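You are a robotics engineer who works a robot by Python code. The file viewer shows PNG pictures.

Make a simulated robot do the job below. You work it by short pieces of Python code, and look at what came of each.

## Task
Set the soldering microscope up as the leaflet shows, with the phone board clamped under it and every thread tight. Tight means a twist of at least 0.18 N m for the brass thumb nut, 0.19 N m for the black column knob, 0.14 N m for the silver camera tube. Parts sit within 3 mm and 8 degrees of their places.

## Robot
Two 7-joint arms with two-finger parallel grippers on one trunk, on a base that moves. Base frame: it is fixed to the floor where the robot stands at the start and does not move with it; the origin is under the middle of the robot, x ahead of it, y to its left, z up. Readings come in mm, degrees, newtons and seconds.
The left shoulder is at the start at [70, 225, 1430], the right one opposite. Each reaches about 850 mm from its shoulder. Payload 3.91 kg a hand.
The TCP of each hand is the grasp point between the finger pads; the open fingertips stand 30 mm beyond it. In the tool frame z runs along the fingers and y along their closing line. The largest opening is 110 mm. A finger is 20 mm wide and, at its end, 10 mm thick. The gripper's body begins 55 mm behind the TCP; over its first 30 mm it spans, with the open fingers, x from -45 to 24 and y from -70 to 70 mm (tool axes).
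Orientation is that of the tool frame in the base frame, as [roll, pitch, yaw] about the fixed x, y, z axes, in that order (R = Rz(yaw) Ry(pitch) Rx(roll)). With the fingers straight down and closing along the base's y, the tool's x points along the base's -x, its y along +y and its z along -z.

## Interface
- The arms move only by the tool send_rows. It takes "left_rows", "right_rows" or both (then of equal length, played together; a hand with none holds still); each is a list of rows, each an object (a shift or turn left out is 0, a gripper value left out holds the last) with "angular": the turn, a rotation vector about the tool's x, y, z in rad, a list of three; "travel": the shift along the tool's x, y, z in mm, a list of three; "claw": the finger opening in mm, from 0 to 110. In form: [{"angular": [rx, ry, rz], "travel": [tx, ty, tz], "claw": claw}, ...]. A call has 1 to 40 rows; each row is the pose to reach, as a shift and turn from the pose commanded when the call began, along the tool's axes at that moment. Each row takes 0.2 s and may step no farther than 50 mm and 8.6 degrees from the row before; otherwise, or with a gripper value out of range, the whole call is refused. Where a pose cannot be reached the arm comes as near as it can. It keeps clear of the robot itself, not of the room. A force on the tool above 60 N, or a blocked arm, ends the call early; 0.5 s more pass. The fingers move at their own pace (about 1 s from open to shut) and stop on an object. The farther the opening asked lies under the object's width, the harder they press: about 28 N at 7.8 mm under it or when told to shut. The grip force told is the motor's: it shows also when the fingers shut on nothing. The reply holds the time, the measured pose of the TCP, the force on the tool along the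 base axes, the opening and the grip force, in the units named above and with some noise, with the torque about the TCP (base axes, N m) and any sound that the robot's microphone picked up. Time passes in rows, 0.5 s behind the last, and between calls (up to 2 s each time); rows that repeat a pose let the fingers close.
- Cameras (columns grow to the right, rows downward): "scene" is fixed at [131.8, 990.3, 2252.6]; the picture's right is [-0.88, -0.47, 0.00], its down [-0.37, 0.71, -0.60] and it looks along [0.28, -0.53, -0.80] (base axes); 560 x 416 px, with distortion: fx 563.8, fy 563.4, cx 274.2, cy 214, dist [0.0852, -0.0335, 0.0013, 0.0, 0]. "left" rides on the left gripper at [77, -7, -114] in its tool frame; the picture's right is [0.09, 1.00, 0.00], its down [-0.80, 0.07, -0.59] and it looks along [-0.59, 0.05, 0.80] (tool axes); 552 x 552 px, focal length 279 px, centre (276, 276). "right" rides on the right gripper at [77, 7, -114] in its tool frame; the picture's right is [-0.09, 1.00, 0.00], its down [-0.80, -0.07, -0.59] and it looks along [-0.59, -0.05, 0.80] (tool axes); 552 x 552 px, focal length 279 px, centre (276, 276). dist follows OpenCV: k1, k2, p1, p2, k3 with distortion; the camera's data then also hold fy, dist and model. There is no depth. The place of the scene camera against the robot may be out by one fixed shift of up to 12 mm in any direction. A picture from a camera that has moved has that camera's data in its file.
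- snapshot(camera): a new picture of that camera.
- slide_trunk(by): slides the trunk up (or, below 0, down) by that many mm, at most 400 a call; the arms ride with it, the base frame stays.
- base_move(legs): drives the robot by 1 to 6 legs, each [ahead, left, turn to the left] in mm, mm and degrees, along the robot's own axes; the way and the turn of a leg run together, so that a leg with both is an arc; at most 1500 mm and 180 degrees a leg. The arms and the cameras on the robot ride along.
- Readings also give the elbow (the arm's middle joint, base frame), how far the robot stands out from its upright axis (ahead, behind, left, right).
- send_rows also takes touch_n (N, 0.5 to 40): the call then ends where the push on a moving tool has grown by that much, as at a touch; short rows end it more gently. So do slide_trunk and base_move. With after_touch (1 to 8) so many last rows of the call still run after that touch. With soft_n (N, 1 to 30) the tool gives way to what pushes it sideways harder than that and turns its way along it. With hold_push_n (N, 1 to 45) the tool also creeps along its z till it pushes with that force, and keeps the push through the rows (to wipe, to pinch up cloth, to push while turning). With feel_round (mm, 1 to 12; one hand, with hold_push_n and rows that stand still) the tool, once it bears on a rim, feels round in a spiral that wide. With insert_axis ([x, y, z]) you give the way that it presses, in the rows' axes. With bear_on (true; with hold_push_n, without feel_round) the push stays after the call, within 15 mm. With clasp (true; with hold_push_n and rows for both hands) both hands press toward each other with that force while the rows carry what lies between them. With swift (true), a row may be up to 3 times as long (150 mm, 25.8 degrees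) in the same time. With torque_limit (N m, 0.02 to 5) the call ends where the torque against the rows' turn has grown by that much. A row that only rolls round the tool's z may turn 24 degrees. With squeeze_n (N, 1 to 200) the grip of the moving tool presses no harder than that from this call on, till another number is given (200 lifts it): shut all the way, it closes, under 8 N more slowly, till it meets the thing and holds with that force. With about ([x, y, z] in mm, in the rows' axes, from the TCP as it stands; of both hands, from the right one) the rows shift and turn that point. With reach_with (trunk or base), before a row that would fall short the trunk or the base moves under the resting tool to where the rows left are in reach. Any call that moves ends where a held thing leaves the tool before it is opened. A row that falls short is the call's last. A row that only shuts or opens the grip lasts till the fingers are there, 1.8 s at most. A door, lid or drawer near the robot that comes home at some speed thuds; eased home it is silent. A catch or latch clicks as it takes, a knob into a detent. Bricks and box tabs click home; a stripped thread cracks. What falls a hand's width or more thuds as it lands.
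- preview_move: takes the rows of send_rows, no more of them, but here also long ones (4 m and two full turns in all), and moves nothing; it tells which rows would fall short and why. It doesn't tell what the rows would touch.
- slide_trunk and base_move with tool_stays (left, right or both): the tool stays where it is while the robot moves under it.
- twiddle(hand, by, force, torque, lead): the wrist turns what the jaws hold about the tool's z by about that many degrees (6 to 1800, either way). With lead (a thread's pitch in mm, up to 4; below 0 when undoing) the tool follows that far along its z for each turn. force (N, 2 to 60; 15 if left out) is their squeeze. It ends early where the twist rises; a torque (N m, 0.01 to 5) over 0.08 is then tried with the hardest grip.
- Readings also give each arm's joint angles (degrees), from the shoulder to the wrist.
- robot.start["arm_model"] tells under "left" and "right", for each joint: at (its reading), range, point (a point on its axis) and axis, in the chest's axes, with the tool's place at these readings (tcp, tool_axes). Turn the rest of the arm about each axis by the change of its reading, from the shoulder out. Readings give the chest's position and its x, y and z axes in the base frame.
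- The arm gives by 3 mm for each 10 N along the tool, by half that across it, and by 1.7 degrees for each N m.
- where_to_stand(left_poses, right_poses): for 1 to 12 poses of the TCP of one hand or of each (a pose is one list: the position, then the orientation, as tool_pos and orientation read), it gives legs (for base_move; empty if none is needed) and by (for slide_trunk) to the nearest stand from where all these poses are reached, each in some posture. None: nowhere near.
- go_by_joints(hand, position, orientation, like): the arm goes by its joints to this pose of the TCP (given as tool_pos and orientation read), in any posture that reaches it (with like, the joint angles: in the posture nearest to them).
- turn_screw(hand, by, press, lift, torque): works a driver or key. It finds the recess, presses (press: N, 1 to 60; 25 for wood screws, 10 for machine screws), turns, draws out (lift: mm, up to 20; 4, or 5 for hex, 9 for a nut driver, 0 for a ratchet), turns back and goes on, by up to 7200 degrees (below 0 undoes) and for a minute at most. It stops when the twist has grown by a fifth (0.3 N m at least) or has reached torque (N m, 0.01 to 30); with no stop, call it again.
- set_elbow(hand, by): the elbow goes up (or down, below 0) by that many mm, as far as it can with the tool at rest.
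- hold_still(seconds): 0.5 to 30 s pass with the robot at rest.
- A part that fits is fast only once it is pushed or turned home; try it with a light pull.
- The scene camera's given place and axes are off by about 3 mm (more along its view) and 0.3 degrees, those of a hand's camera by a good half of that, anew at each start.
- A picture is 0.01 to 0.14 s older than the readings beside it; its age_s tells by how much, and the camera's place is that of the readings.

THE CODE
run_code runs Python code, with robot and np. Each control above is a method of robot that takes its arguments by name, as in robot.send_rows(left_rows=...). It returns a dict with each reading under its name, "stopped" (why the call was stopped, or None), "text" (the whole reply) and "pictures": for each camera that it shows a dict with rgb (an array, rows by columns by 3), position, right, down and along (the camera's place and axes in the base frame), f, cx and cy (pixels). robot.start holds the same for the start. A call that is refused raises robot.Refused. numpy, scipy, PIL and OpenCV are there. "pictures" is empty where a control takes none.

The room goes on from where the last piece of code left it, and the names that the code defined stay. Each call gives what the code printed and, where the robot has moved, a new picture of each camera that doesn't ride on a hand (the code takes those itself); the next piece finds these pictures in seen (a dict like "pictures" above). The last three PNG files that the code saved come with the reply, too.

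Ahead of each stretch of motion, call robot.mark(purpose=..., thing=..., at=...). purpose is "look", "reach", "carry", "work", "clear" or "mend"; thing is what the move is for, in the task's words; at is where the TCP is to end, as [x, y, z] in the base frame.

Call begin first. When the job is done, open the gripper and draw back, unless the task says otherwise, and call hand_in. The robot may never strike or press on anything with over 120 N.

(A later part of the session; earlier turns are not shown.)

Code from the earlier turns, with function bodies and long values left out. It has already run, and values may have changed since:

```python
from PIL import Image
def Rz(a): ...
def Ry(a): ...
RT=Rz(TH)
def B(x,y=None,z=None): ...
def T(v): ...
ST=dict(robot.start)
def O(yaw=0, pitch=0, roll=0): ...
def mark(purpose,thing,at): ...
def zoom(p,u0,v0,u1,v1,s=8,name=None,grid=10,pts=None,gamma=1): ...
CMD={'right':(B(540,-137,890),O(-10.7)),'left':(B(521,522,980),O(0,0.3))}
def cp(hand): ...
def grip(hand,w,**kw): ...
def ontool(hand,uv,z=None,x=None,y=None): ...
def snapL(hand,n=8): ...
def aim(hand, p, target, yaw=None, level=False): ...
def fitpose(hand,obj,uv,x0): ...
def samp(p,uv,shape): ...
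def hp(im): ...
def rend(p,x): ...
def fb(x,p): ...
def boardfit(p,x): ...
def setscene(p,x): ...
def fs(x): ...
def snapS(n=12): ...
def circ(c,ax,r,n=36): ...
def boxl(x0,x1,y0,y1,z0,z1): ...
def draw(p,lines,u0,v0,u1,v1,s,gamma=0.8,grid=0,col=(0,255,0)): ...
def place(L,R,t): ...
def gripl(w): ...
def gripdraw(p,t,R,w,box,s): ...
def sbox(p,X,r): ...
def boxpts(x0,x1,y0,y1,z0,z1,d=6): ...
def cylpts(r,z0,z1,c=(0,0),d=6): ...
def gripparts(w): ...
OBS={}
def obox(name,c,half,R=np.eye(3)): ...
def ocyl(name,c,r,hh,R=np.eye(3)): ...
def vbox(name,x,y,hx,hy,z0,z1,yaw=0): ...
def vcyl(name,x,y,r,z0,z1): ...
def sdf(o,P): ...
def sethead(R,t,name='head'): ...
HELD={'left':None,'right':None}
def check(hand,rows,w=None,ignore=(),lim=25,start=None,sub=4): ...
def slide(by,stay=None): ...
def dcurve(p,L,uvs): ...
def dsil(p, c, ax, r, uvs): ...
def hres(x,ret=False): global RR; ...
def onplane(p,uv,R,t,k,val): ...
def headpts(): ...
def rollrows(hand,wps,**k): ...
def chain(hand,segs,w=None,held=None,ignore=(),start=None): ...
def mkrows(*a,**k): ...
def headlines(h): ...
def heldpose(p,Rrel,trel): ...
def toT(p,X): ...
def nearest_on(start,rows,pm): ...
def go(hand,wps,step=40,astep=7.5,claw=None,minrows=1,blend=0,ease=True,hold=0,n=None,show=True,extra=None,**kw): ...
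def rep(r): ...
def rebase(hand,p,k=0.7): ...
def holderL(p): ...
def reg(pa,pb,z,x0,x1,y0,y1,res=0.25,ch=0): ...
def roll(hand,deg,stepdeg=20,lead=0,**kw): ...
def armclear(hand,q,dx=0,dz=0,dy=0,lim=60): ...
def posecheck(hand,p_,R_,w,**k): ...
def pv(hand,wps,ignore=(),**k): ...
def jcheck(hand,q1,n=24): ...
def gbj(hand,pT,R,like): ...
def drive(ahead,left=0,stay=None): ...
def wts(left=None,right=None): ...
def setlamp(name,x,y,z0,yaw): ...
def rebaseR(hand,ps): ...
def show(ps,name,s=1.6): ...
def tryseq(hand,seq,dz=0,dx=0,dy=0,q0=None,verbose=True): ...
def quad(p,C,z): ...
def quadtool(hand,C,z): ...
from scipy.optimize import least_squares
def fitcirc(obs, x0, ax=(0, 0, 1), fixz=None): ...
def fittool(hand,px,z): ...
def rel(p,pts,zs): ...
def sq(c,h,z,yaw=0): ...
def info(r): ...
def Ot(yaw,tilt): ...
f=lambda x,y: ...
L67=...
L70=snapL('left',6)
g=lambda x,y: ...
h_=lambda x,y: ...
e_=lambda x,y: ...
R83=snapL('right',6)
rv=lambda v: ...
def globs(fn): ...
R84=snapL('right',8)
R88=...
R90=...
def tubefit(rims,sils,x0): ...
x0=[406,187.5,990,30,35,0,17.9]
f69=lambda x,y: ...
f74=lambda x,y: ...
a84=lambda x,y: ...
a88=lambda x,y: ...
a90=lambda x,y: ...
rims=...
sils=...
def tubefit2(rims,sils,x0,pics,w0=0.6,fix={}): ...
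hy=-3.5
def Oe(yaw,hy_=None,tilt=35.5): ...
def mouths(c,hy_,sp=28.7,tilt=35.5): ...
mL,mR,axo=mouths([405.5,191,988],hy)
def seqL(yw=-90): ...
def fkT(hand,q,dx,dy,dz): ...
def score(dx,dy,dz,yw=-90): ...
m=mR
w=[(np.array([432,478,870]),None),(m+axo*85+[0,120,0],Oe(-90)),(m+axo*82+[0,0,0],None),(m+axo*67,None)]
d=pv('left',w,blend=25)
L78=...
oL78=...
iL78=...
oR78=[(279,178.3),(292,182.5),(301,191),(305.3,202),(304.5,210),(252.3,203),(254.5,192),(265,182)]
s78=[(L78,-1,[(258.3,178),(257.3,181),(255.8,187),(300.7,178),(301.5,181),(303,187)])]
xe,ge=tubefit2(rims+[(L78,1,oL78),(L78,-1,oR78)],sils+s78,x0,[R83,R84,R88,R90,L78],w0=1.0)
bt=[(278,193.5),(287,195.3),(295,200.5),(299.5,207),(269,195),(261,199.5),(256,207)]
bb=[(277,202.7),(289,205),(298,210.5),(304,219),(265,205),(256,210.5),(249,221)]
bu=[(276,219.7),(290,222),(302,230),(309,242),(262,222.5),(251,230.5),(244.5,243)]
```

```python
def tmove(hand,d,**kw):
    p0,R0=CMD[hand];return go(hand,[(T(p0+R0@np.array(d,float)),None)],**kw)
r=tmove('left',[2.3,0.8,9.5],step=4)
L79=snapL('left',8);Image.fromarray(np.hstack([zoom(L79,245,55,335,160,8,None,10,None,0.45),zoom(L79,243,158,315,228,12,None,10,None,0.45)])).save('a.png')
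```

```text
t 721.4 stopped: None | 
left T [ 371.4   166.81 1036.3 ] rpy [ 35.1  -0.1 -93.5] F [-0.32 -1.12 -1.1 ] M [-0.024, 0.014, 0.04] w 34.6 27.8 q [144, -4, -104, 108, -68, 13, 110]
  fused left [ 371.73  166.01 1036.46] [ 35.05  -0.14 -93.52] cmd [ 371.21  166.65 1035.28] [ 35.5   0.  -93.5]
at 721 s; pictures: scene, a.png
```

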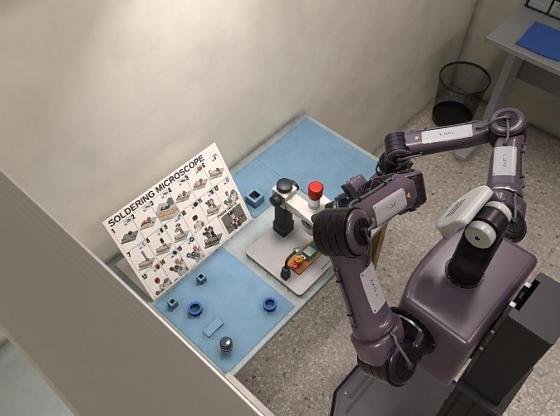

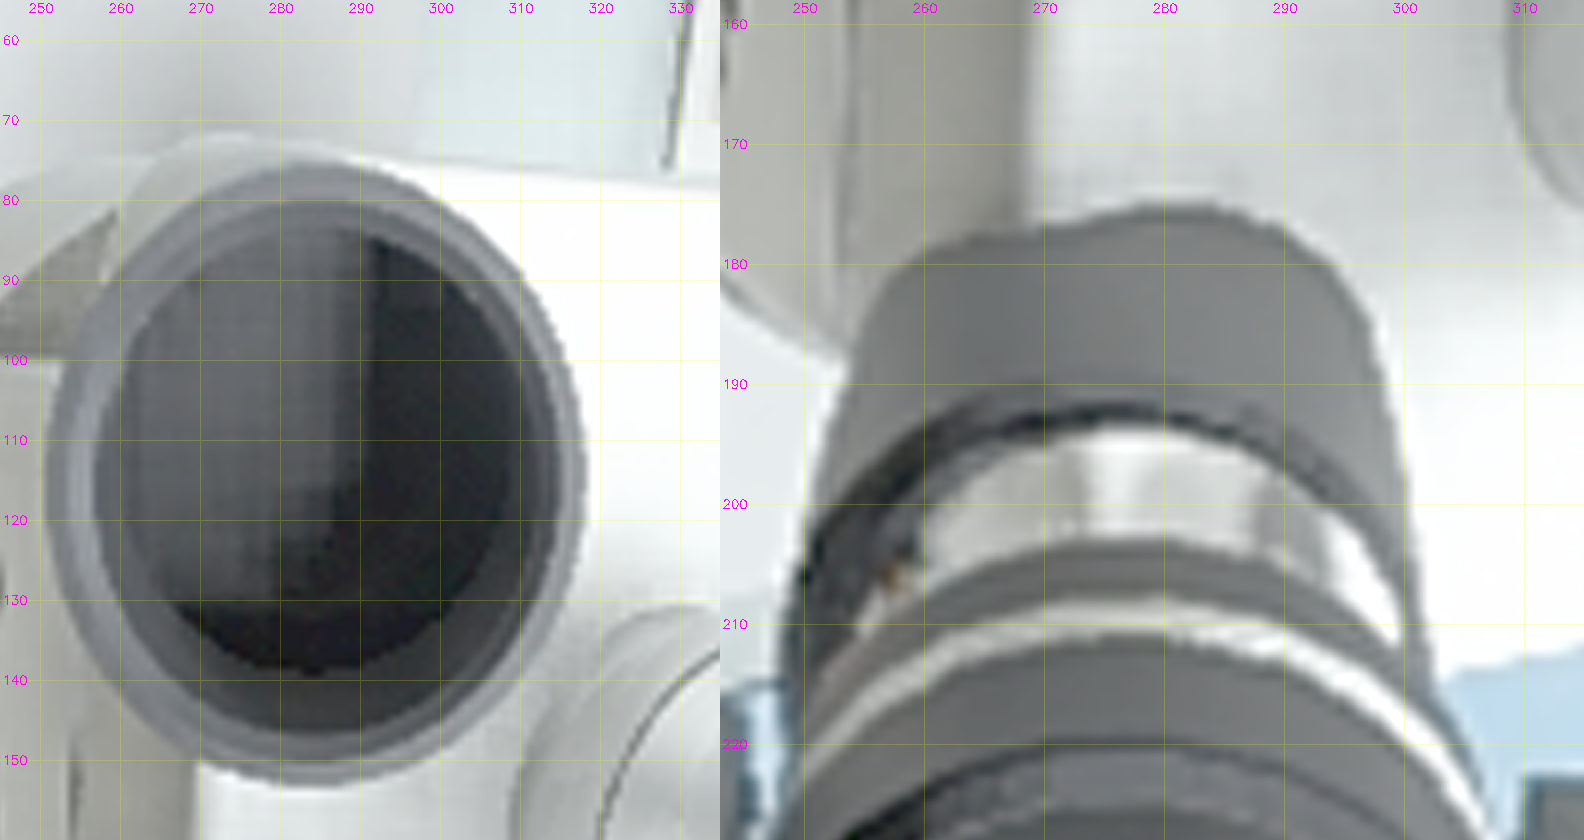

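```python
oL79=[(285,75.3),(299,79),(311.5,90),(318.3,113),(314,133),(301,148.5),(284,153.3),(266,148),(254,131),(250.5,114),(255,93),(268,80)]
def fitr(hand,px,r):
    s=least_squares(lambda x:np.linalg.norm(np.array([ontool(hand,c,z=x[2]) for c in px])[:,:2]-x[:2],axis=1)-r,[0,0,50]);print('centre,z',s.x,'rms',np.sqrt(np.mean(s.fun**2)));return s.x
A0=fitr('left',oL78,18.32);A1=fitr('left',oL79,18.32);print(A1-A0)
print(ontool('left',(275,189),z=A1[2]),ontool('left',(247.7,213),z=A1[2]),ontool('left',(302.5,215),z=A1[2]))
```

```text
centre,z [  58.31   -7.15 -114.24] rms 1.3598511474761057e-13
centre,z [  58.32   -7.5  -114.24] rms 1.2014617243593e-13
[ 0.   -0.34  0.  ]
[  76.63   -7.11 -114.24] [  76.63   -7.11 -114.24] [  76.63   -7.11 -114.24]
at 721 s; pictures: none, as the robot has not moved
```

```python
def fitr(hand,px,r,z0=55):
    def f_(x):
        P=np.array([ontool(hand,c,z=x[2]) for c in px])[:,:2];return (np.linalg.norm(P-x[:2],axis=1)-r)*170/(x[2]+114)
    P0=np.array([ontool(hand,c,z=z0) for c in px])[:,:2];c0_=least_squares(lambda x:np.linalg.norm(P0-x,axis=1)-r,P0.mean(0)-[r/3,0]).x
    s=least_squares(f_,[*c0_,z0]);print('centre,z',s.x,'rms',np.sqrt(np.mean(s.fun**2)));return s.x
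A0=fitr('left',oL78,18.32);A1=fitr('left',oL79,18.32);print(A1-A0)
print(ontool('left',(275,189),z=A1[2]),ontool('left',(247.7,213),z=A1[2]),ontool('left',(302.5,215),z=A1[2]))
```

```text
centre,z [60.54  1.44 66.52] rms 0.1762503768229819
centre,z [56.8  -0.82 57.2 ] rms 0.19657996279557882
[-3.74 -2.25 -9.32]
[17.42 -2.47 57.2 ] [  0.02 -18.94  57.2 ] [ 1.77 17.04 57.2 ]
at 721 s; pictures: none, as the robot has not moved
```

```python
def tpath(hand,ds,**kw):
    p0,R0=CMD[hand];return go(hand,[(T(p0+R0@np.array(d,float)),None) for d in ds],**kw)
r=tpath('left',[[-1.3,-1.2,2.0],[-1.3,-1.2,31]],step=2.5,ease=False,touch_n=8)
L80=snapL('left',8);Image.fromarray(np.hstack([zoom(L80,245,55,335,175,7,None,10,None,0.45),zoom(L80,235,165,325,255,9.34,None,10,None,0.45)[:840]])).save('a.png')
print(L79['fR'].T@(L80['ft']-L79['ft']))
```

```text
t 724.6 stopped: stopped in row 13 (left hand): the force on the tool changed by as much as was asked; the commanded pose now lies on the row's line, as far along as the tool got | 
left T [ 385.31  164.3  1015.3 ] rpy [ 35.5  -0.1 -93.6] F [-3.36 -1.    2.3 ] M [0.044, -0.009, 0.01] w 34.6 27.8 q [142, -5, -107, 106, -66, 9, 109]
  fused left [ 384.8   163.42 1015.13] [ 35.49  -0.05 -93.57] cmd [ 384.37  164.54 1014.62] [ 35.5   0.  -93.5]
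[-1.74 -1.44 25.04]
at 725 s; pictures: scene, a.png
```

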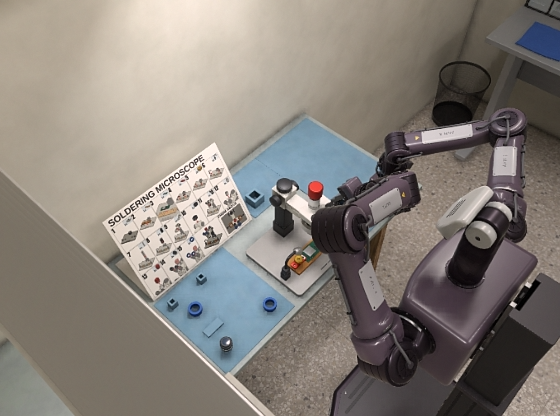

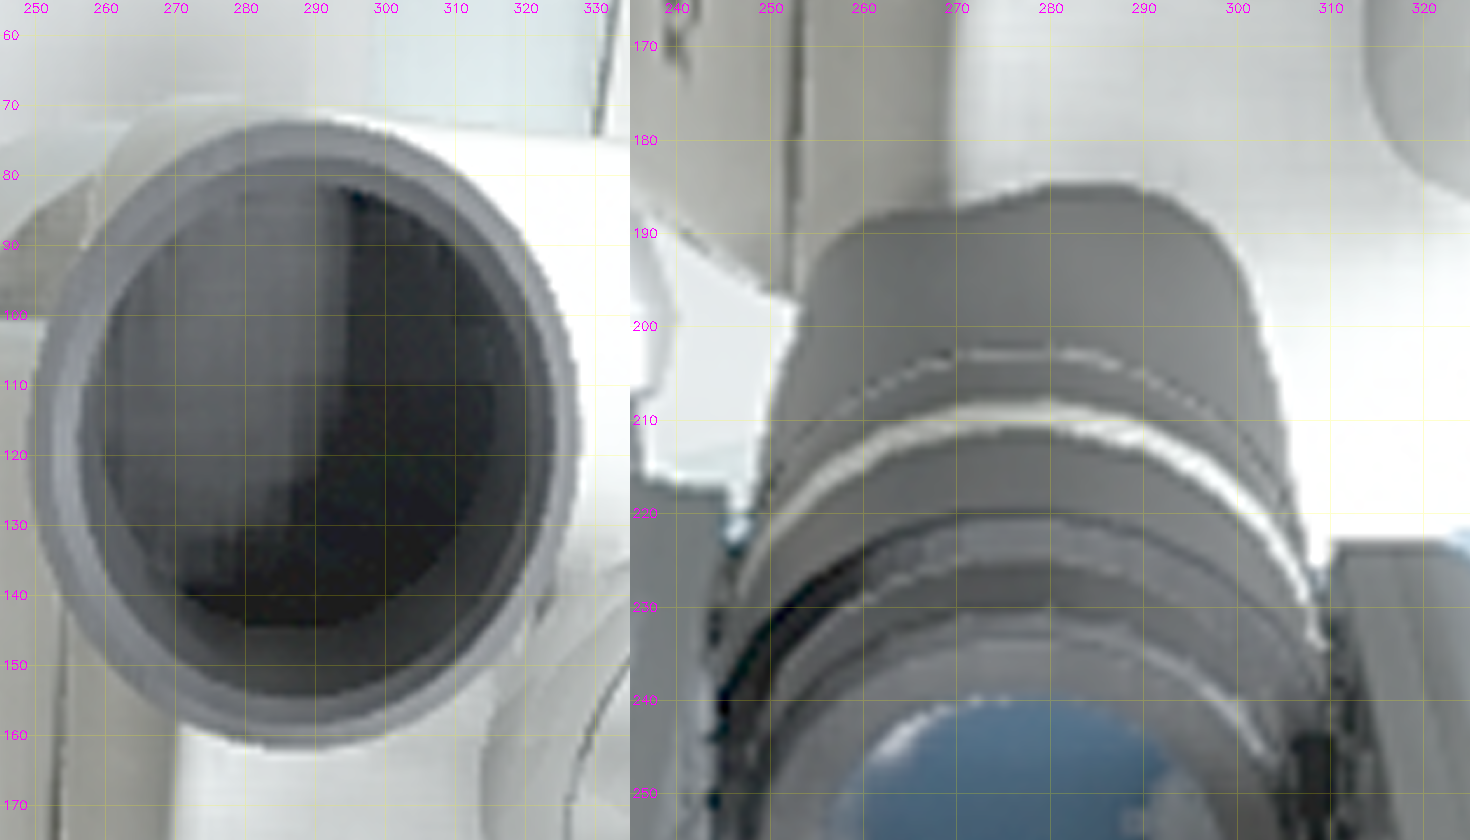

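```python
mark('clear','eyepiece',mR+axo*85)
grip('left',50);HELD['left']=None
c_,a_,s_=ge;mL=c_+s_*xe[3];mR=c_-s_*xe[3];axo=a_.copy();print(mL,mR,axo)
def seteye(name,m,L=28,r=18):
    OBS.pop(name,None);R_=Rz(180+hy)@Ry(35.5);ocyl(name,m+axo*L/2,r,L/2,R_)
seteye('eyeR',mR)
p0,R0=CMD['left'];p1=T(p0+R0@[0,0,-48])
w=[(p1,None)]
if pv('left',w,step=20)>3:
    go('left',w,step=20)
    L81=snapL('left',6)
    w=[(p1+[5,130,-5],None),(np.array([415,540,900]),O(-90)),(np.array([426.4,600.5,840]),O(-90),54)]
    if pv('left',w,blend=50)>8:
        mark('reach','second eyepiece',[426.4,600,777])
        go('left',w,blend=50)
        L82=snapL('left',6);show([L81,L82],'a.png');zoom(L82,235,155,315,245,8,'b.png',10,None,0.6)
```

```text
t 725.8 stopped: None | 
left T [ 385.62  163.14 1014.8 ] rpy [ 35.3   0.2 -93.6] F [ 0.46 -0.19 -0.6 ] M [0.007, 0.012, 0.03] w 49.7 0.0 q [142, -6, -107, 106, -66, 10, 109]
[407.58 220.13 988.68] [404.01 162.65 988.68] [-0.59  0.04  0.81]
4 rows: every row is in reach
clear: left [(6.0, 'fingers', 'eyeR', 'row 1/4'), (9.2, 'fingers', 'head', 'row 1/4'), (18.8, 'fingers', 'redcam', 'row 1/4')]
t 727.0 stopped: None | 
left T [ 357.55  165.19 1052.4 ] rpy [ 35.3   0.2 -93.6] F [-0.91 -0.45 -0.4 ] M [0.01, 0.003, 0.0] w 49.7 0.1 q [146, -3, -101, 108, -70, 15, 110]
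  fused left [ 357.87  165.26 1052.36] [ 35.28   0.08 -93.55] cmd [ 356.55  166.24 1053.7 ] [ 35.5   0.  -93.5]
14 rows: every row is in reach
clear: left [(23.1, 'fingers', 'eyeR', 'row 1/14')]
t 731.0 stopped: None | 
left T [428.24 599.16 837.6 ] rpy [ -0.2   0.1 -90.1] F [ 0.19  0.46 -0.7 ] M [-0.002, -0.032, 0.01] w 53.9 0.1 q [120, 57, -132, 101, -71, 12, 40]
  fused left [428.95 598.71 837.64] [ -0.25   0.07 -90.09] cmd [426.4 600.5 840. ] [  0.   0. -90.]
at 731 s; pictures: scene, a.png, b.png
```

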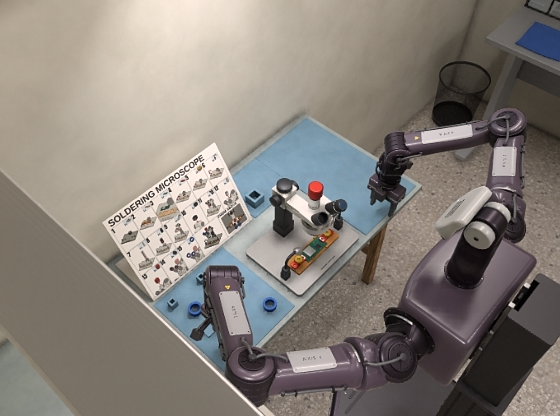

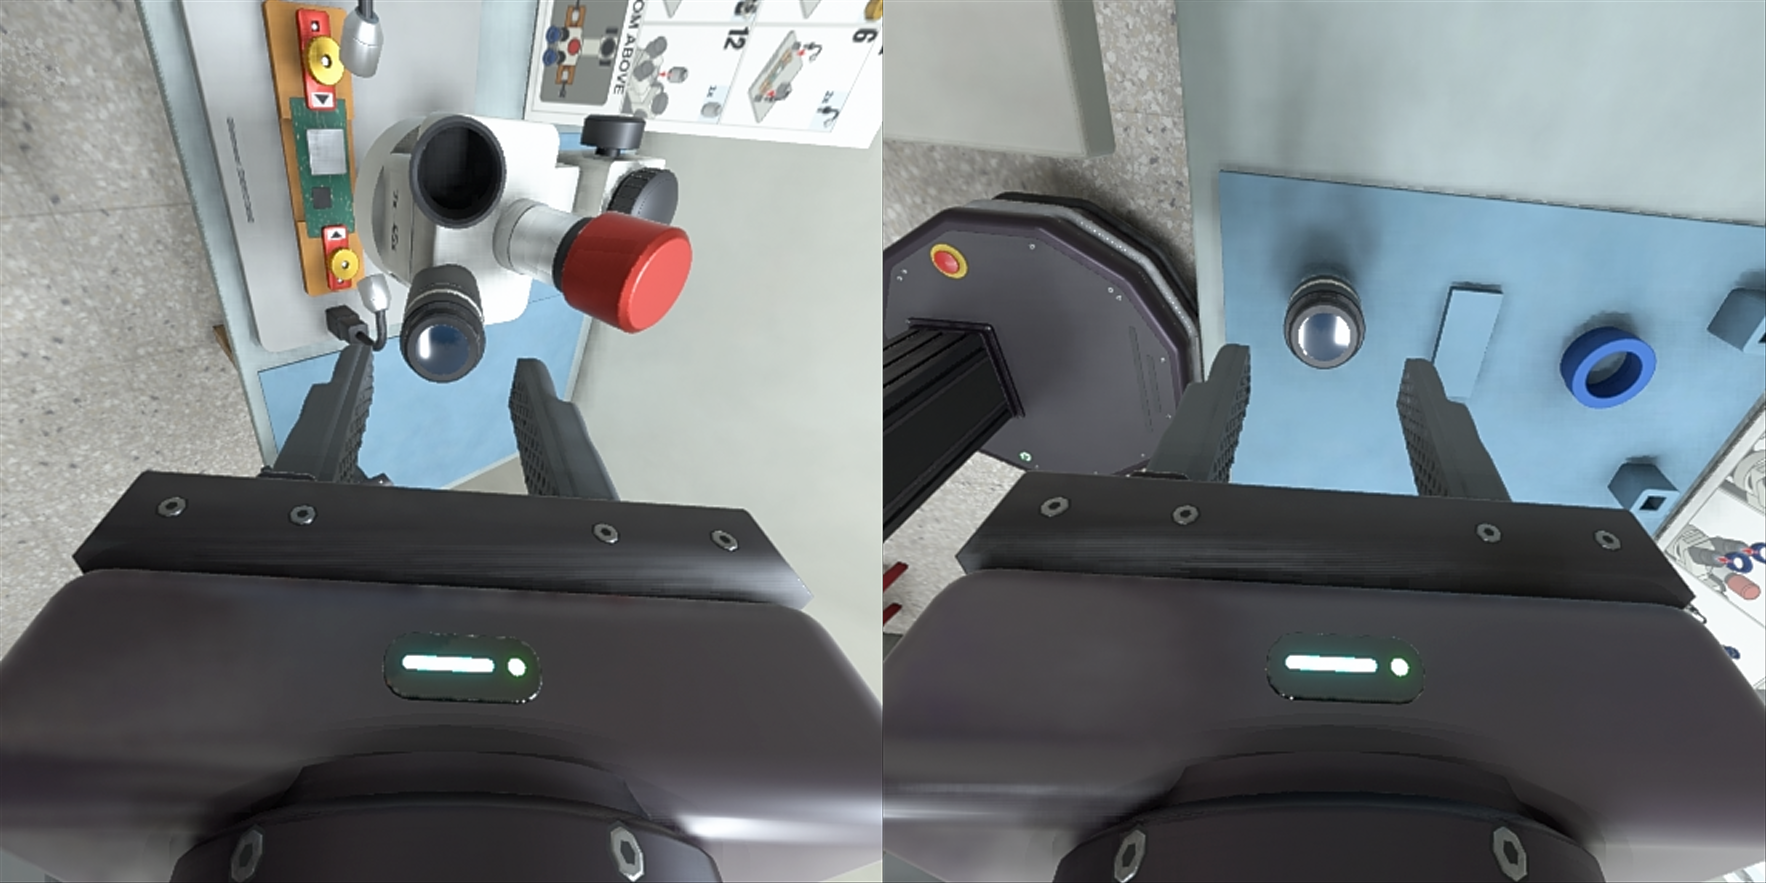

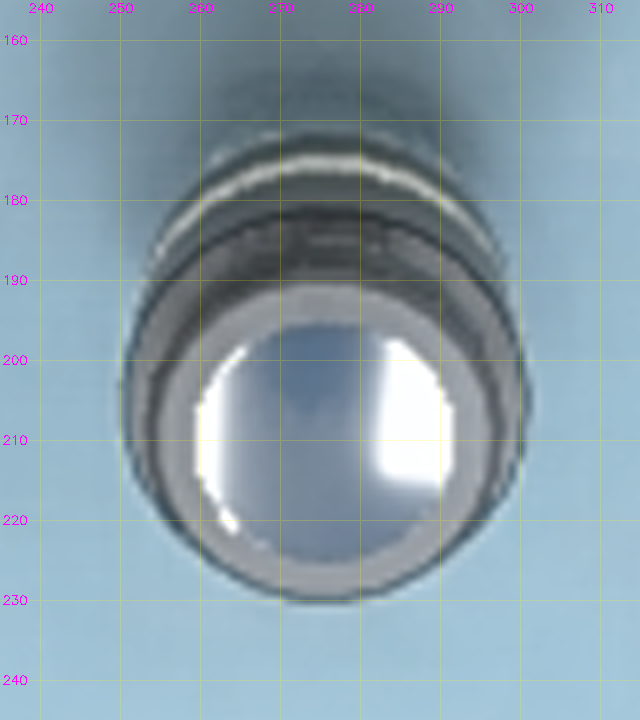

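```python
top82=[f74(*q) for q in[(325,281),(440,322),(492,440),(443,556),(324,600),(205,555),(156,440),(208,325)]]
k=fitcirc([(L82,top82)],[426,600,772,14.5],fixz=771.7)
off=T(L82['ft'])-cp('left');tg=np.array([k[0],k[1],777.7])-off;print(off,tg)
r=go('left',[(tg+[0,0,32],None,50),(tg,None)],step=20)
L83=snapL('left',4)
if np.linalg.norm(T(L83['ft'])[:2]-k[:2])<2.5:
    grip('left',0);L84=snapL('left',6);zoom(L84,220,165,340,305,7,'b.png',10,None,0.6)
else: zoom(L83,220,165,340,305,7,'b.png',10,None,0.6)
```

```text
[428.11 598.05 772.    14.49] rms 0.08199878905747955
[ 2.55 -1.79 -2.36] [425.56 599.84 780.06]
t 732.3 stopped: None | 
left T [426.04 598.06 778.5 ] rpy [ -0.1  -0.4 -90.2] F [-0.14 -0.24 -0.2 ] M [0.013, -0.048, 0.0] w 49.5 0.0 q [108, 58, -127, 98, -67, 6, 39]
  fused left [426.35 596.99 778.64] [ -0.08  -0.36 -90.17] cmd [425.56 599.84 780.06] [  0.  -0. -90.]
t 733.4 stopped: None | 
left T [425.77 598.3  778.  ] rpy [ -0.3  -0.3 -90.2] F [ 0.28 -0.65 -0.1 ] M [0.024, 0.027, 0.0] w 34.8 27.8 q [108, 58, -127, 98, -67, 6, 39]
  fused left [425.95 598.35 777.23] [ -0.29  -0.29 -90.19] cmd [425.56 599.84 780.06] [  0.  -0. -90.]
at 733 s; pictures: scene, b.png
```

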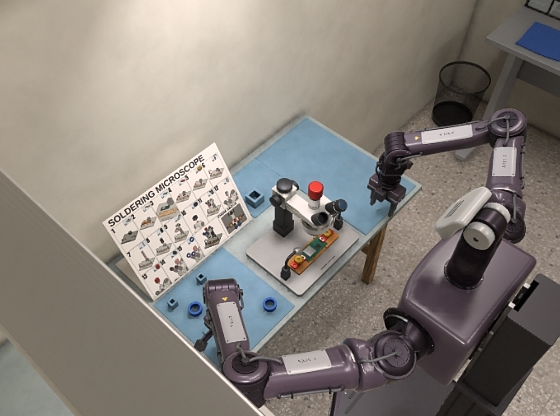

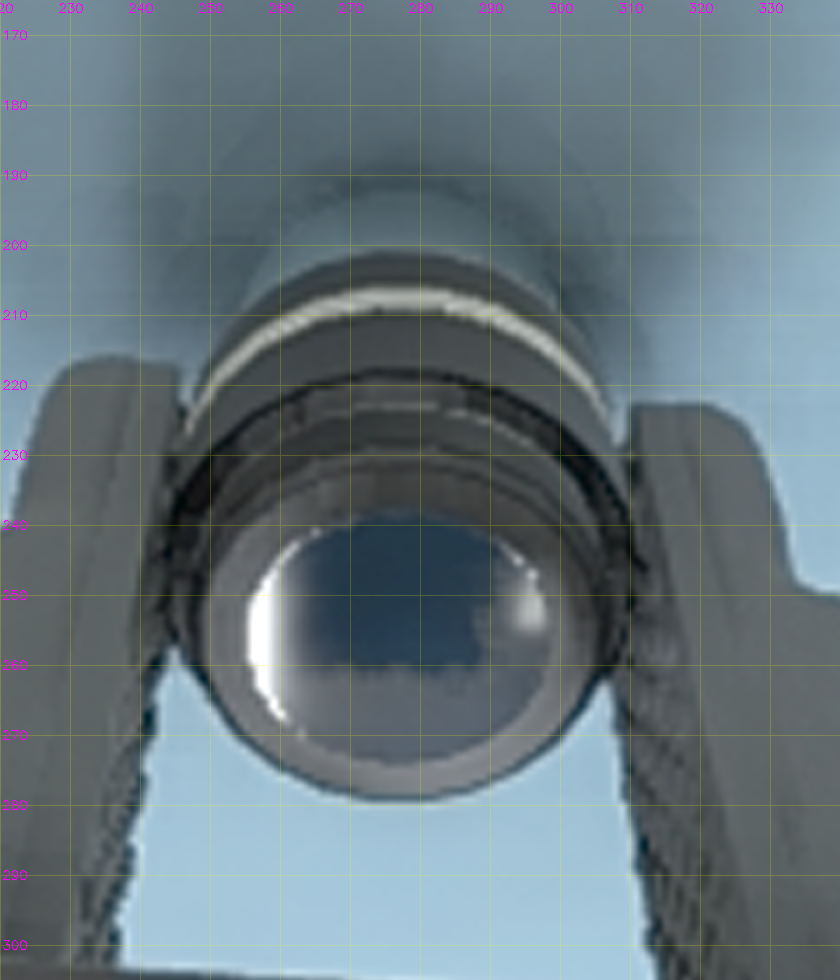

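```python
OBS.pop('eyep2');HELD['left']=np.vstack([cylpts(18,5,34,d=6),cylpts(15,34,53,d=6)])+[1.5,0,0]
oL80=[(289,72),(304,76),(319,90),(327.7,117),(323,140),(308,156.5),(288,162),(268,156),(253.5,138),(249,116),(254,93),(269,77.5)]
A2=fitr('left',oL80,18.32,35);print('left mouth',toT(L80,A2),toT(L79,A1),toT(L78,A0));print('right mouth',toT(L80,[0.6,0.2,33.5]))
m=toT(L80,A2)-RT.T@Oe(-90)@[1.6,0.3,0]
w=[(np.array([424,595,870]),None),(m+axo*90+[0,90,0],Oe(-90)),(m+axo*88,None),(m+axo*62,None)]
d=pv('left',w,blend=20)
if d>3:
    mark('carry','second eyepiece',m+axo*34)
    go('left',w,blend=20)
    L85=snapL('left',8);show([L85],'a.png');zoom(L85,243,158,315,228,12,'b.png',10,None,0.45)
```

```text
centre,z [58.24  0.27 32.61] rms 0.360215851175139
left mouth [407.54 220.32 988.69] [407.33 220.62 989.02] [407.52 220.06 988.95]
right mouth [404.41 162.77 987.97]
15 rows: every row is in reach
clear: left [(8.0, 'held', 'table', 'row 1/15'), (9.4, 'held', 'head', 'row 15/15'), (21.7, 'held', 'eyeR', 'row 15/15')]
t 737.4 stopped: None | 
left T [ 373.29  222.67 1037.3 ] rpy [ 35.2  -0.2 -93.4] F [ 1.08 -0.95 -0.8 ] M [-0.029, -0.008, -0.02] w 34.8 28.1 q [143, 7, -104, 117, -70, 10, 108]
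  fused left [ 373.3   222.05 1036.82] [ 35.18  -0.18 -93.36] cmd [ 370.75  221.01 1038.62] [ 35.5   0.  -93.5]
at 737 s; pictures: scene, a.png, b.png
```

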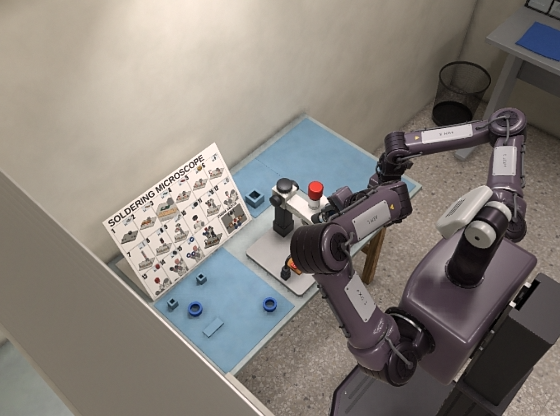

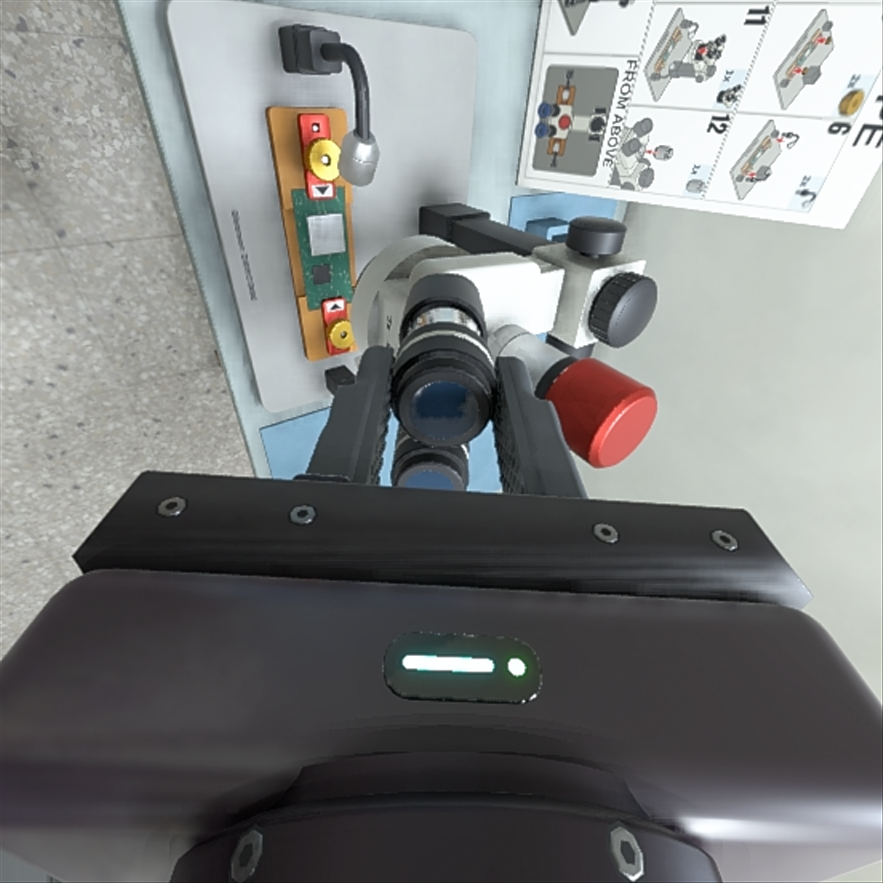

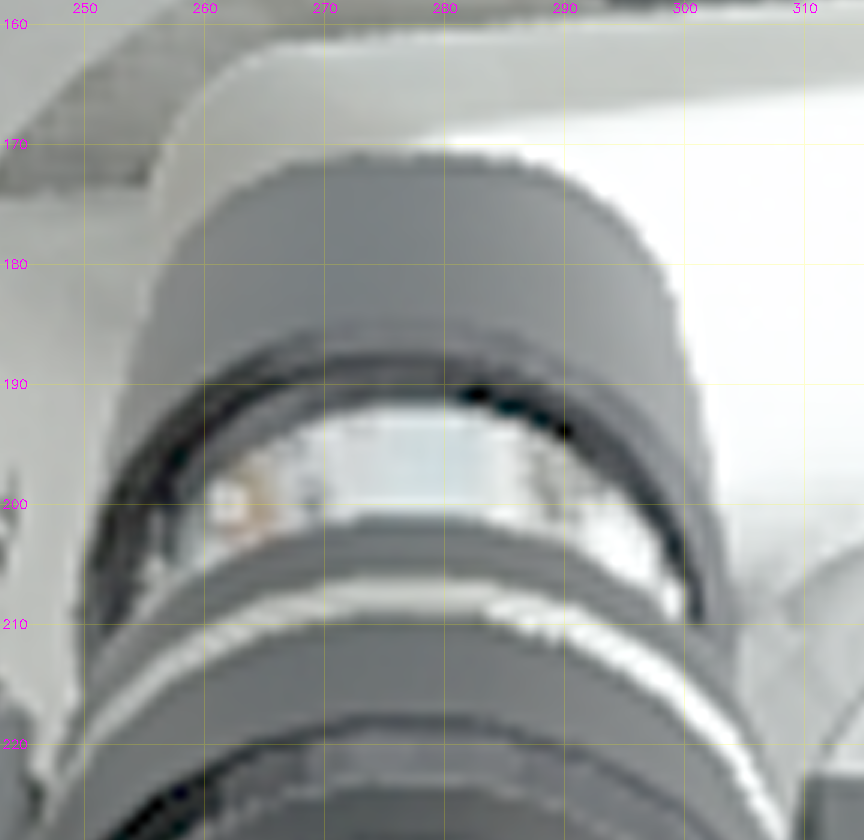

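```python
print(L85['fR'].T@(B(toT(L80,A2))-L85['ft']))
for z in (58,60):
    print(z,ontool('left',(277,184.7),z=z)-[18.25,0,0],ontool('left',(277,187.2),z=z)-[16.65,0,0],(ontool('left',(249.2,208),z=z)+ontool('left',(304.4,212),z=z))/2)
    fittool('left',[(277,187.2),(288,190),(297,197),(301.7,208),(266,189),(256,196),(251,206)],z)
print(ontool('left',(278,191.6),z=52.8)-[15.5,0,0],ontool('left',(277,200.8),z=34)-[17.4,0,0],ontool('left',(276,217.8),z=12.5)-[17.4,0,0])
```

```text
[ 0.43  0.29 59.09]
58 [ 1.67 -1.44 58.  ] [ 1.72 -1.3  58.  ] [ 3.42 -0.01 58.  ]
z 58 [ 1.44 -0.38 16.99] rms 0.05271705494076978
60 [ 1.02 -1.38 60.  ] [ 1.05 -1.24 60.  ] [ 2.57  0.07 60.  ]
z 60 [ 0.57 -0.3  17.18] rms 0.0533291722723431
[ 2.   -0.63 52.8 ] [ 1.58 -1.44 34.  ] [ 1.3  -1.98 12.5 ]
at 737 s; pictures: none, as the robot has not moved
```

```python
r=tpath('left',[[-0.6,-0.4,3.0],[-0.6,-0.4,33]],step=3,ease=False,touch_n=8)
L86=snapL('left',8);zoom(L86,225,155,335,320,6,'a.png',10,None,0.5)
print(L85['fR'].T@(L86['ft']-L85['ft']))
```

```text
t 740.5 stopped: stopped in row 12 (left hand): the force on the tool changed by as much as was asked; the commanded pose now lies on the row's line, as far along as the tool got | 
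left T [ 388.36  219.33 1014.5 ] rpy [ 35.7  -0.1 -93.3] F [-1.33  2.65  1.8 ] M [0.017, -0.026, 0.04] w 34.8 28.1 q [140, 5, -107, 116, -68, 6, 108]
  fused left [ 388.37  219.1  1014.5 ] [ 35.65  -0.07 -93.32] cmd [ 387.72  219.37 1014.04] [ 35.5   0.  -93.5]
[-1.99 -0.43 27.02]
at 741 s; pictures: scene, a.png
```

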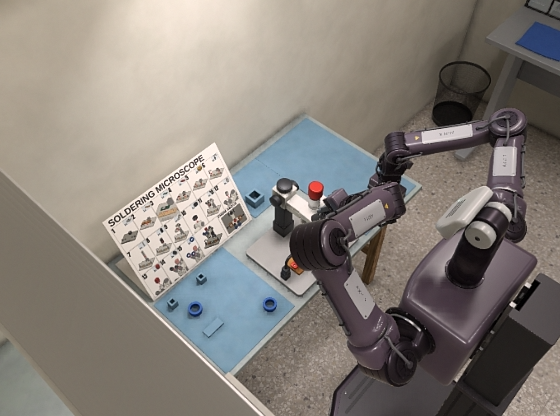

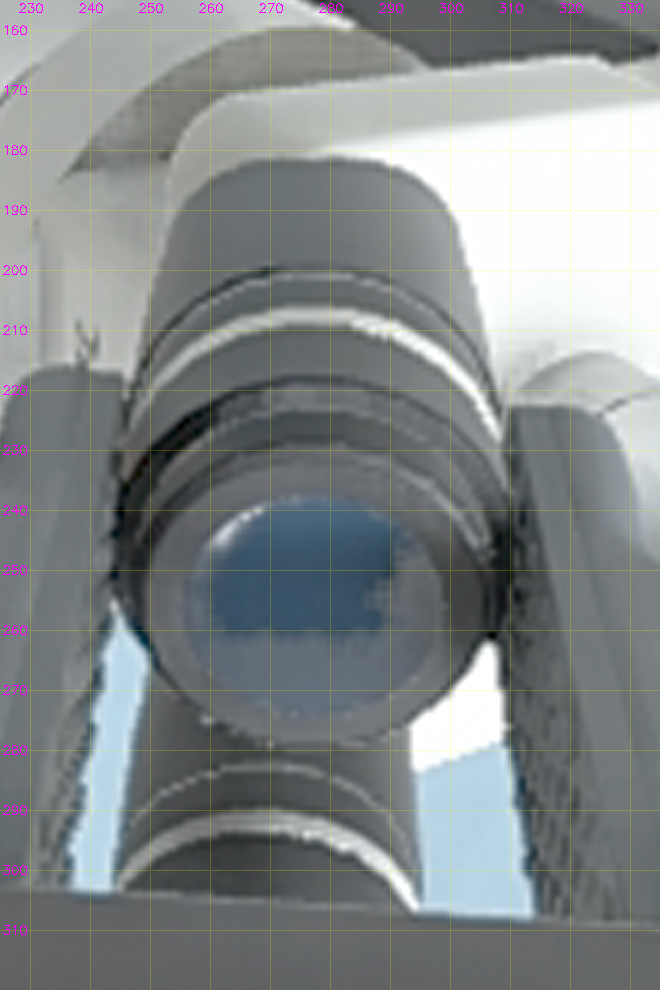

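```python
mark('clear','second eyepiece',mL+axo*85)
grip('left',50);HELD['left']=None
seteye('eyeL',mL)
p0,R0=CMD['left'];p1=T(p0+R0@[0,0,-48])
w=[(p1,None)]
if pv('left',w,step=20)>3:
    go('left',w,step=20)
    L87=snapL('left',6)
    w=[(p1+[5,110,-5],None),(np.array([415,410,900]),O(-90)),(np.array([427,420,815]),O(-90),60)]
    if pv('left',w,blend=50)>8:
        mark('reach','blue eyecup',[428,419,757])
        go('left',w,blend=50)
        L88=snapL('left',6);show([L87,L88],'a.png')
        Image.fromarray(np.hstack([zoom(L88,235,155,320,245,8,None,10,None,0.7),zoom(L70,35,115,115,205,8,None,10,None,0.7),zoom(L67,55,65,160,155,8,None,10,None,0.7)])).save('b.png')
```

```text
t 741.3 stopped: None | 
left T [ 390.3   217.88 1013.5 ] rpy [ 35.5   0.  -93.4] F [ 0.28  0.9  -0.5 ] M [0.01, 0.003, -0.01] w 50.1 0.0 q [140, 5, -108, 116, -68, 6, 108]
4 rows: every row is in reach
clear: left [(5.8, 'fingers', 'eyeL', 'row 1/4'), (8.8, 'fingers', 'head', 'row 1/4'), (18.5, 'fingers', 'redcam', 'row 1/4'), (24.2, 'fingers', 'tube', 'row 1/4')]
t 742.5 stopped: None | 
left T [ 361.05  219.31 1053.7 ] rpy [ 35.5  -0.  -93.3] F [0.53 0.35 1.  ] M [-0.019, -0.005, -0.01] w 50.1 0.0 q [145, 7, -101, 118, -72, 12, 109]
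  fused left [ 361.07  219.55 1053.77] [ 35.58  -0.04 -93.29] cmd [ 359.9   221.07 1053.12] [ 35.5   0.  -93.5]
11 rows: every row is in reach
clear: left [(22.4, 'fingers', 'eyeL', 'row 1/11')]
t 745.2 stopped: None | 
left T [428.67 420.98 814.1 ] rpy [ -0.1  -0.  -90.1] F [-0.37  0.21  0.1 ] M [0.008, -0.029, 0.02] w 60.0 0.0 q [112, 32, -126, 103, -63, 13, 68]
  fused left [428.37 420.42 814.08] [ -0.16  -0.06 -90.11] cmd [427. 420. 815.] [  0.   0. -90.]
at 745 s; pictures: scene, a.png
```

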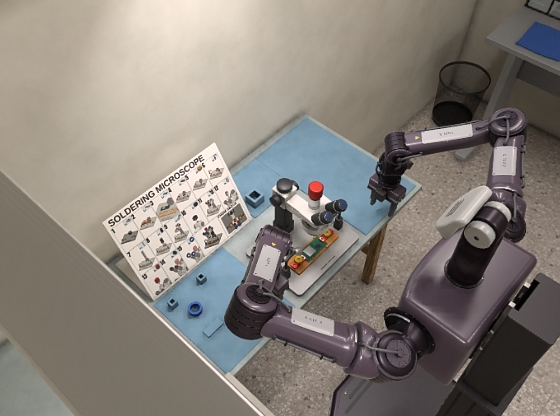

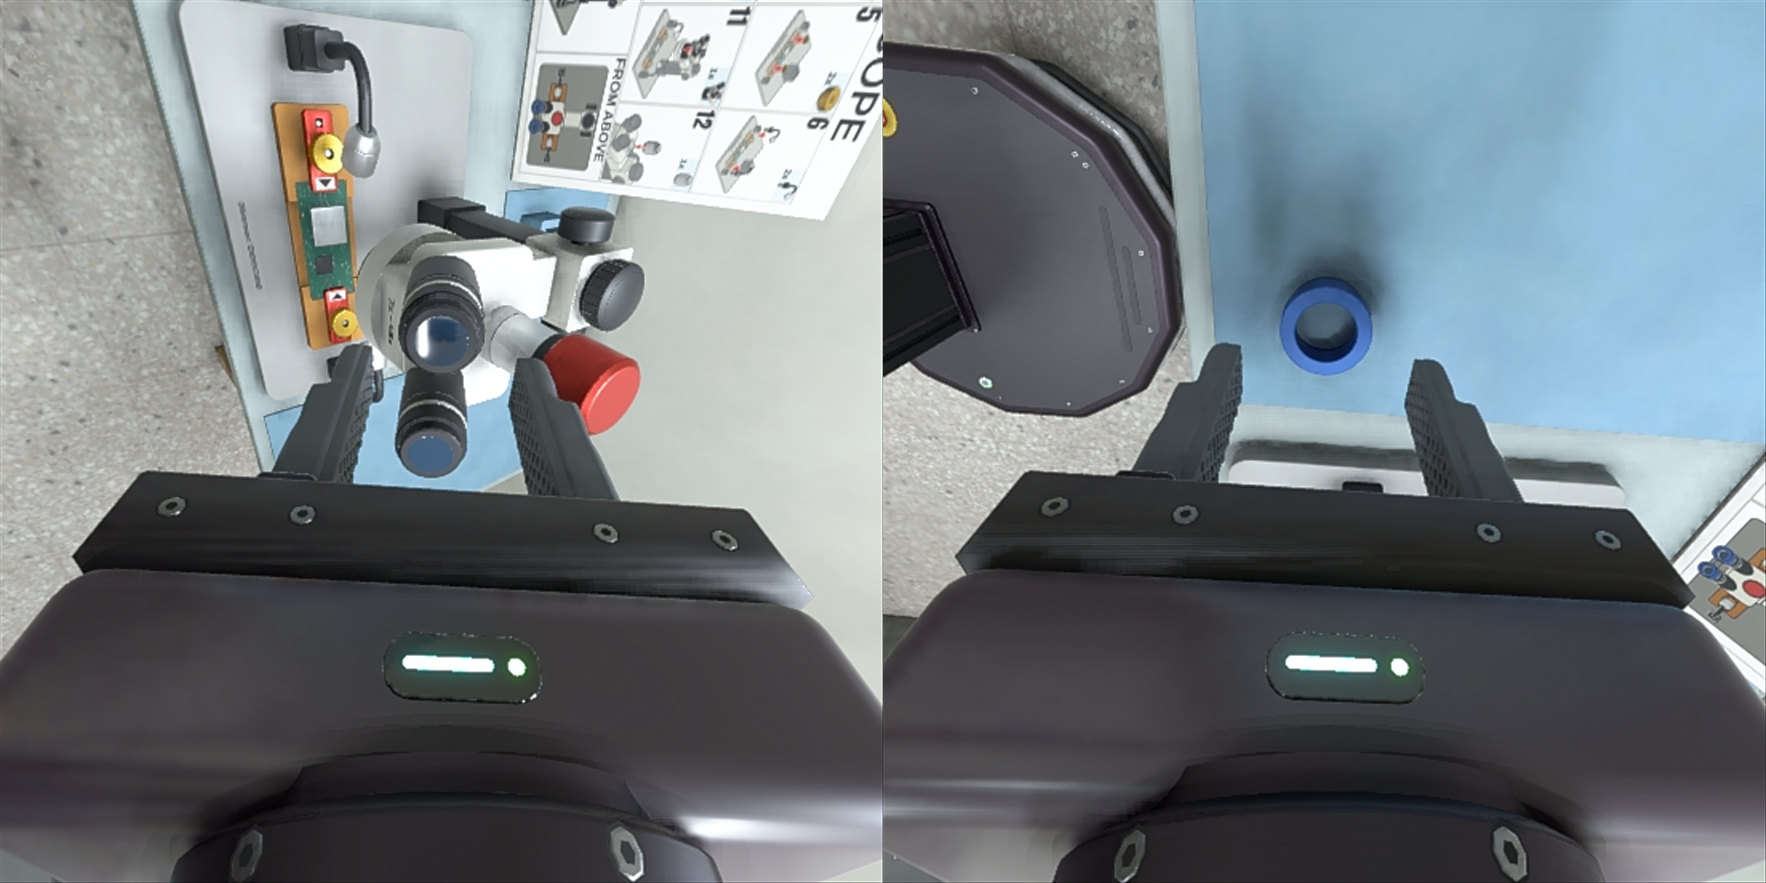

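```python
Image.fromarray(np.hstack([zoom(L88,235,160,320,245,8,None,10,None,0.7),zoom(L70,35,115,115,200,8,None,10,None,0.7)])).save('b.png')
Image.fromarray(np.hstack([zoom(L67,55,65,160,160,7,None,10,None,0.7),zoom(L82,410,180,500,275,7,None,10,None,0.7)])).save('c.png')
```

```text
at 745 s; pictures: b.png, c.png
```

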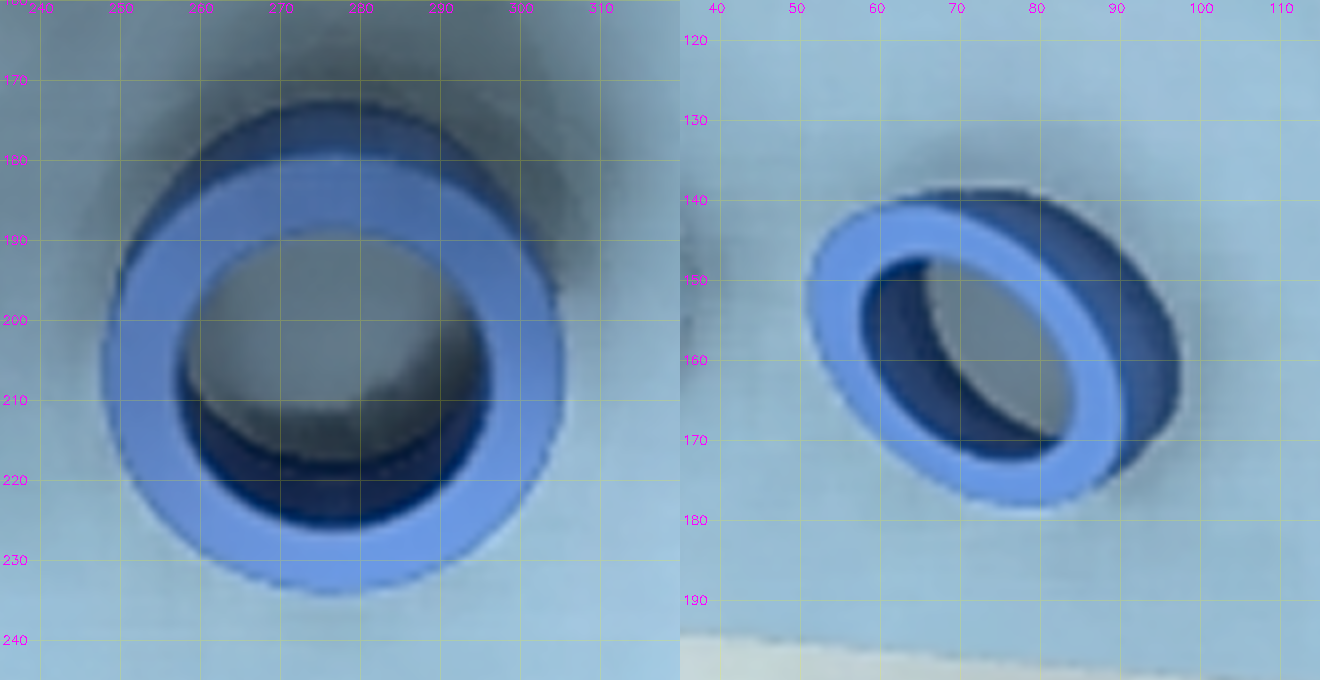

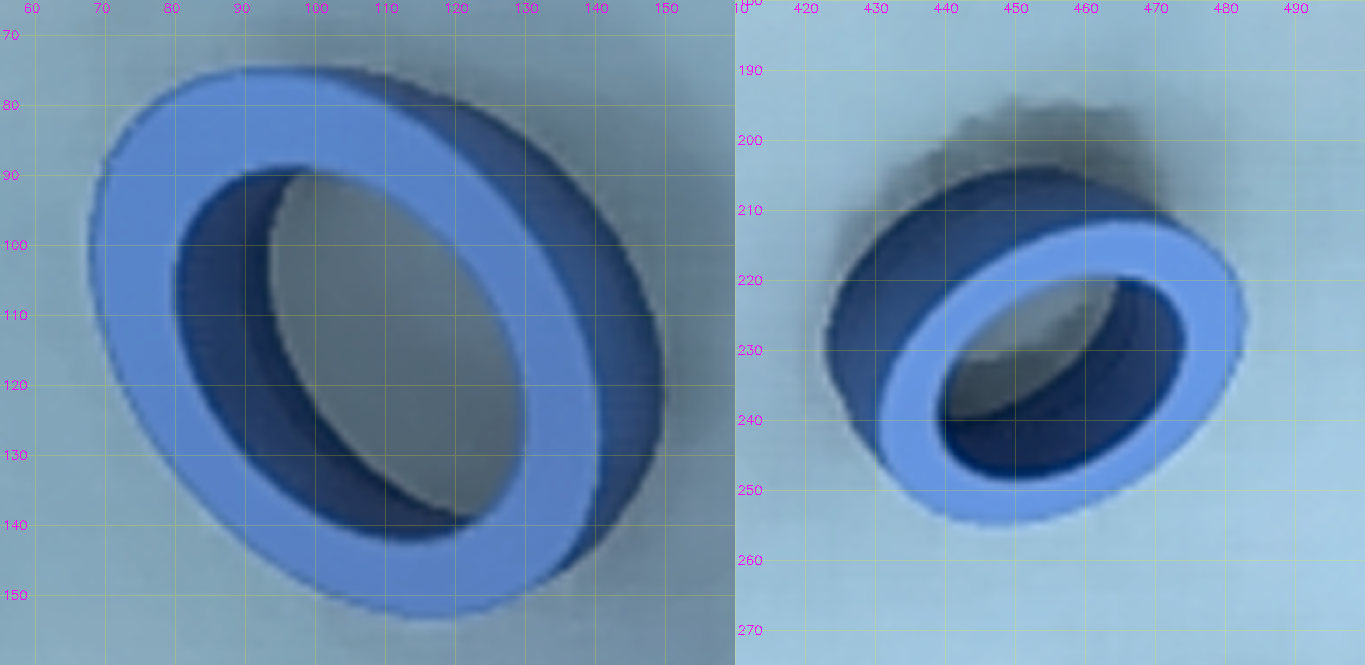

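```python
c88=[(276.5,179),(291,183),(302,193.5),(305.6,207),(299,225),(277,234.5),(254,225),(247.6,206),(251,193),(262,182.7)]
c70=[(65,140.5),(77,145),(87,156),(90.3,167),(87,176),(78,178.7),(65,173),(54,162),(50.8,152),(55,143.5)]
kc1=fitcirc([(L88,c88),(L70,c70)],[428,419,740,20])
fitcirc([(L88,[(276.5,188.5),(289,193),(296.5,207),(291,221),(277,226.3),(262,220),(257,206),(264,193)])],[428,419,740,14],fixz=kc1[2])
fitcirc([(L88,[(277,172.5),(289,175),(298,182),(265,175),(255,184)]),(L70,[(75,138.6),(86,142.5),(95,152),(97.7,162),(94,171)])],[428,419,725,20])
kc1b=fitcirc([(L88,c88)],[428,419,740,20],fixz=kc1[2])
c67=[(94,74.5),(112,80),(130,98),(140.7,127),(134,148),(116,153.3),(93,144),(74,123),(67.7,100),(75,81)];c82=[(465,211.3),(478,215),(483,225),(477,240),(462,252),(447,255),(434,250),(430.3,240),(436,226),(450,215)]
kc2=fitcirc([(L67,c67),(L82,c82)],[581,579,740,20])
```

```text
[428.37 418.77 741.9   20.49] rms 0.30421773417934905
[428.51 418.99 740.    13.98] rms 0.10523734348566224
[428.47 418.97 723.43  19.53] rms 0.24374918069464133
[428.32 418.73 740.    20.59] rms 0.13109030811319772
[581.8  577.96 742.13  20.49] rms 0.2697137856198968
at 745 s; pictures: none, as the robot has not moved
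```

```python
off=T(L88['ft'])-cp('left');tg=np.array([428.35,418.75,757.2])-off+[0.8,0.3,0];print(off,tg)
r=go('left',[(tg+[0,0,28],None,56),(tg,None)],step=18)
L89=snapL('left',4)
if np.linalg.norm(T(L89['ft'])[:2]-[428.35,418.75])<2.5 and ST['left_force'][2]<3:
    grip('left',0);L90=snapL('left',6);zoom(L90,220,180,340,305,7,'b.png',10,None,0.7)
else: zoom(L89,220,180,340,305,7,'b.png',10,None,0.7)
```

```text
[ 1.37  0.42 -0.92] [427.78 418.63 758.12]
t 746.5 stopped: None | 
left T [429.01 417.35 757.2 ] rpy [ -0.2   0.  -90.1] F [0.57 0.98 0.5 ] M [-0.017, -0.015, 0.0] w 55.8 0.0 q [104, 30, -128, 99, -58, 8, 67]
  fused left [429.43 417.31 756.49] [ -0.22  -0.01 -90.14] cmd [427.78 418.63 758.12] [  0.   0. -90.]
t 747.6 stopped: None | 
left T [427.85 419.   757.9 ] rpy [  0.   -0.2 -90.2] F [-0.53  0.06  0.2 ] M [0.017, -0.026, 0.01] w 40.0 27.8 q [104, 30, -128, 99, -58, 8, 67]
  fused left [429.01 418.95 757.85] [ -0.02  -0.23 -90.18] cmd [427.78 418.63 758.12] [  0.   0. -90.]
at 748 s; pictures: scene, b.png
```

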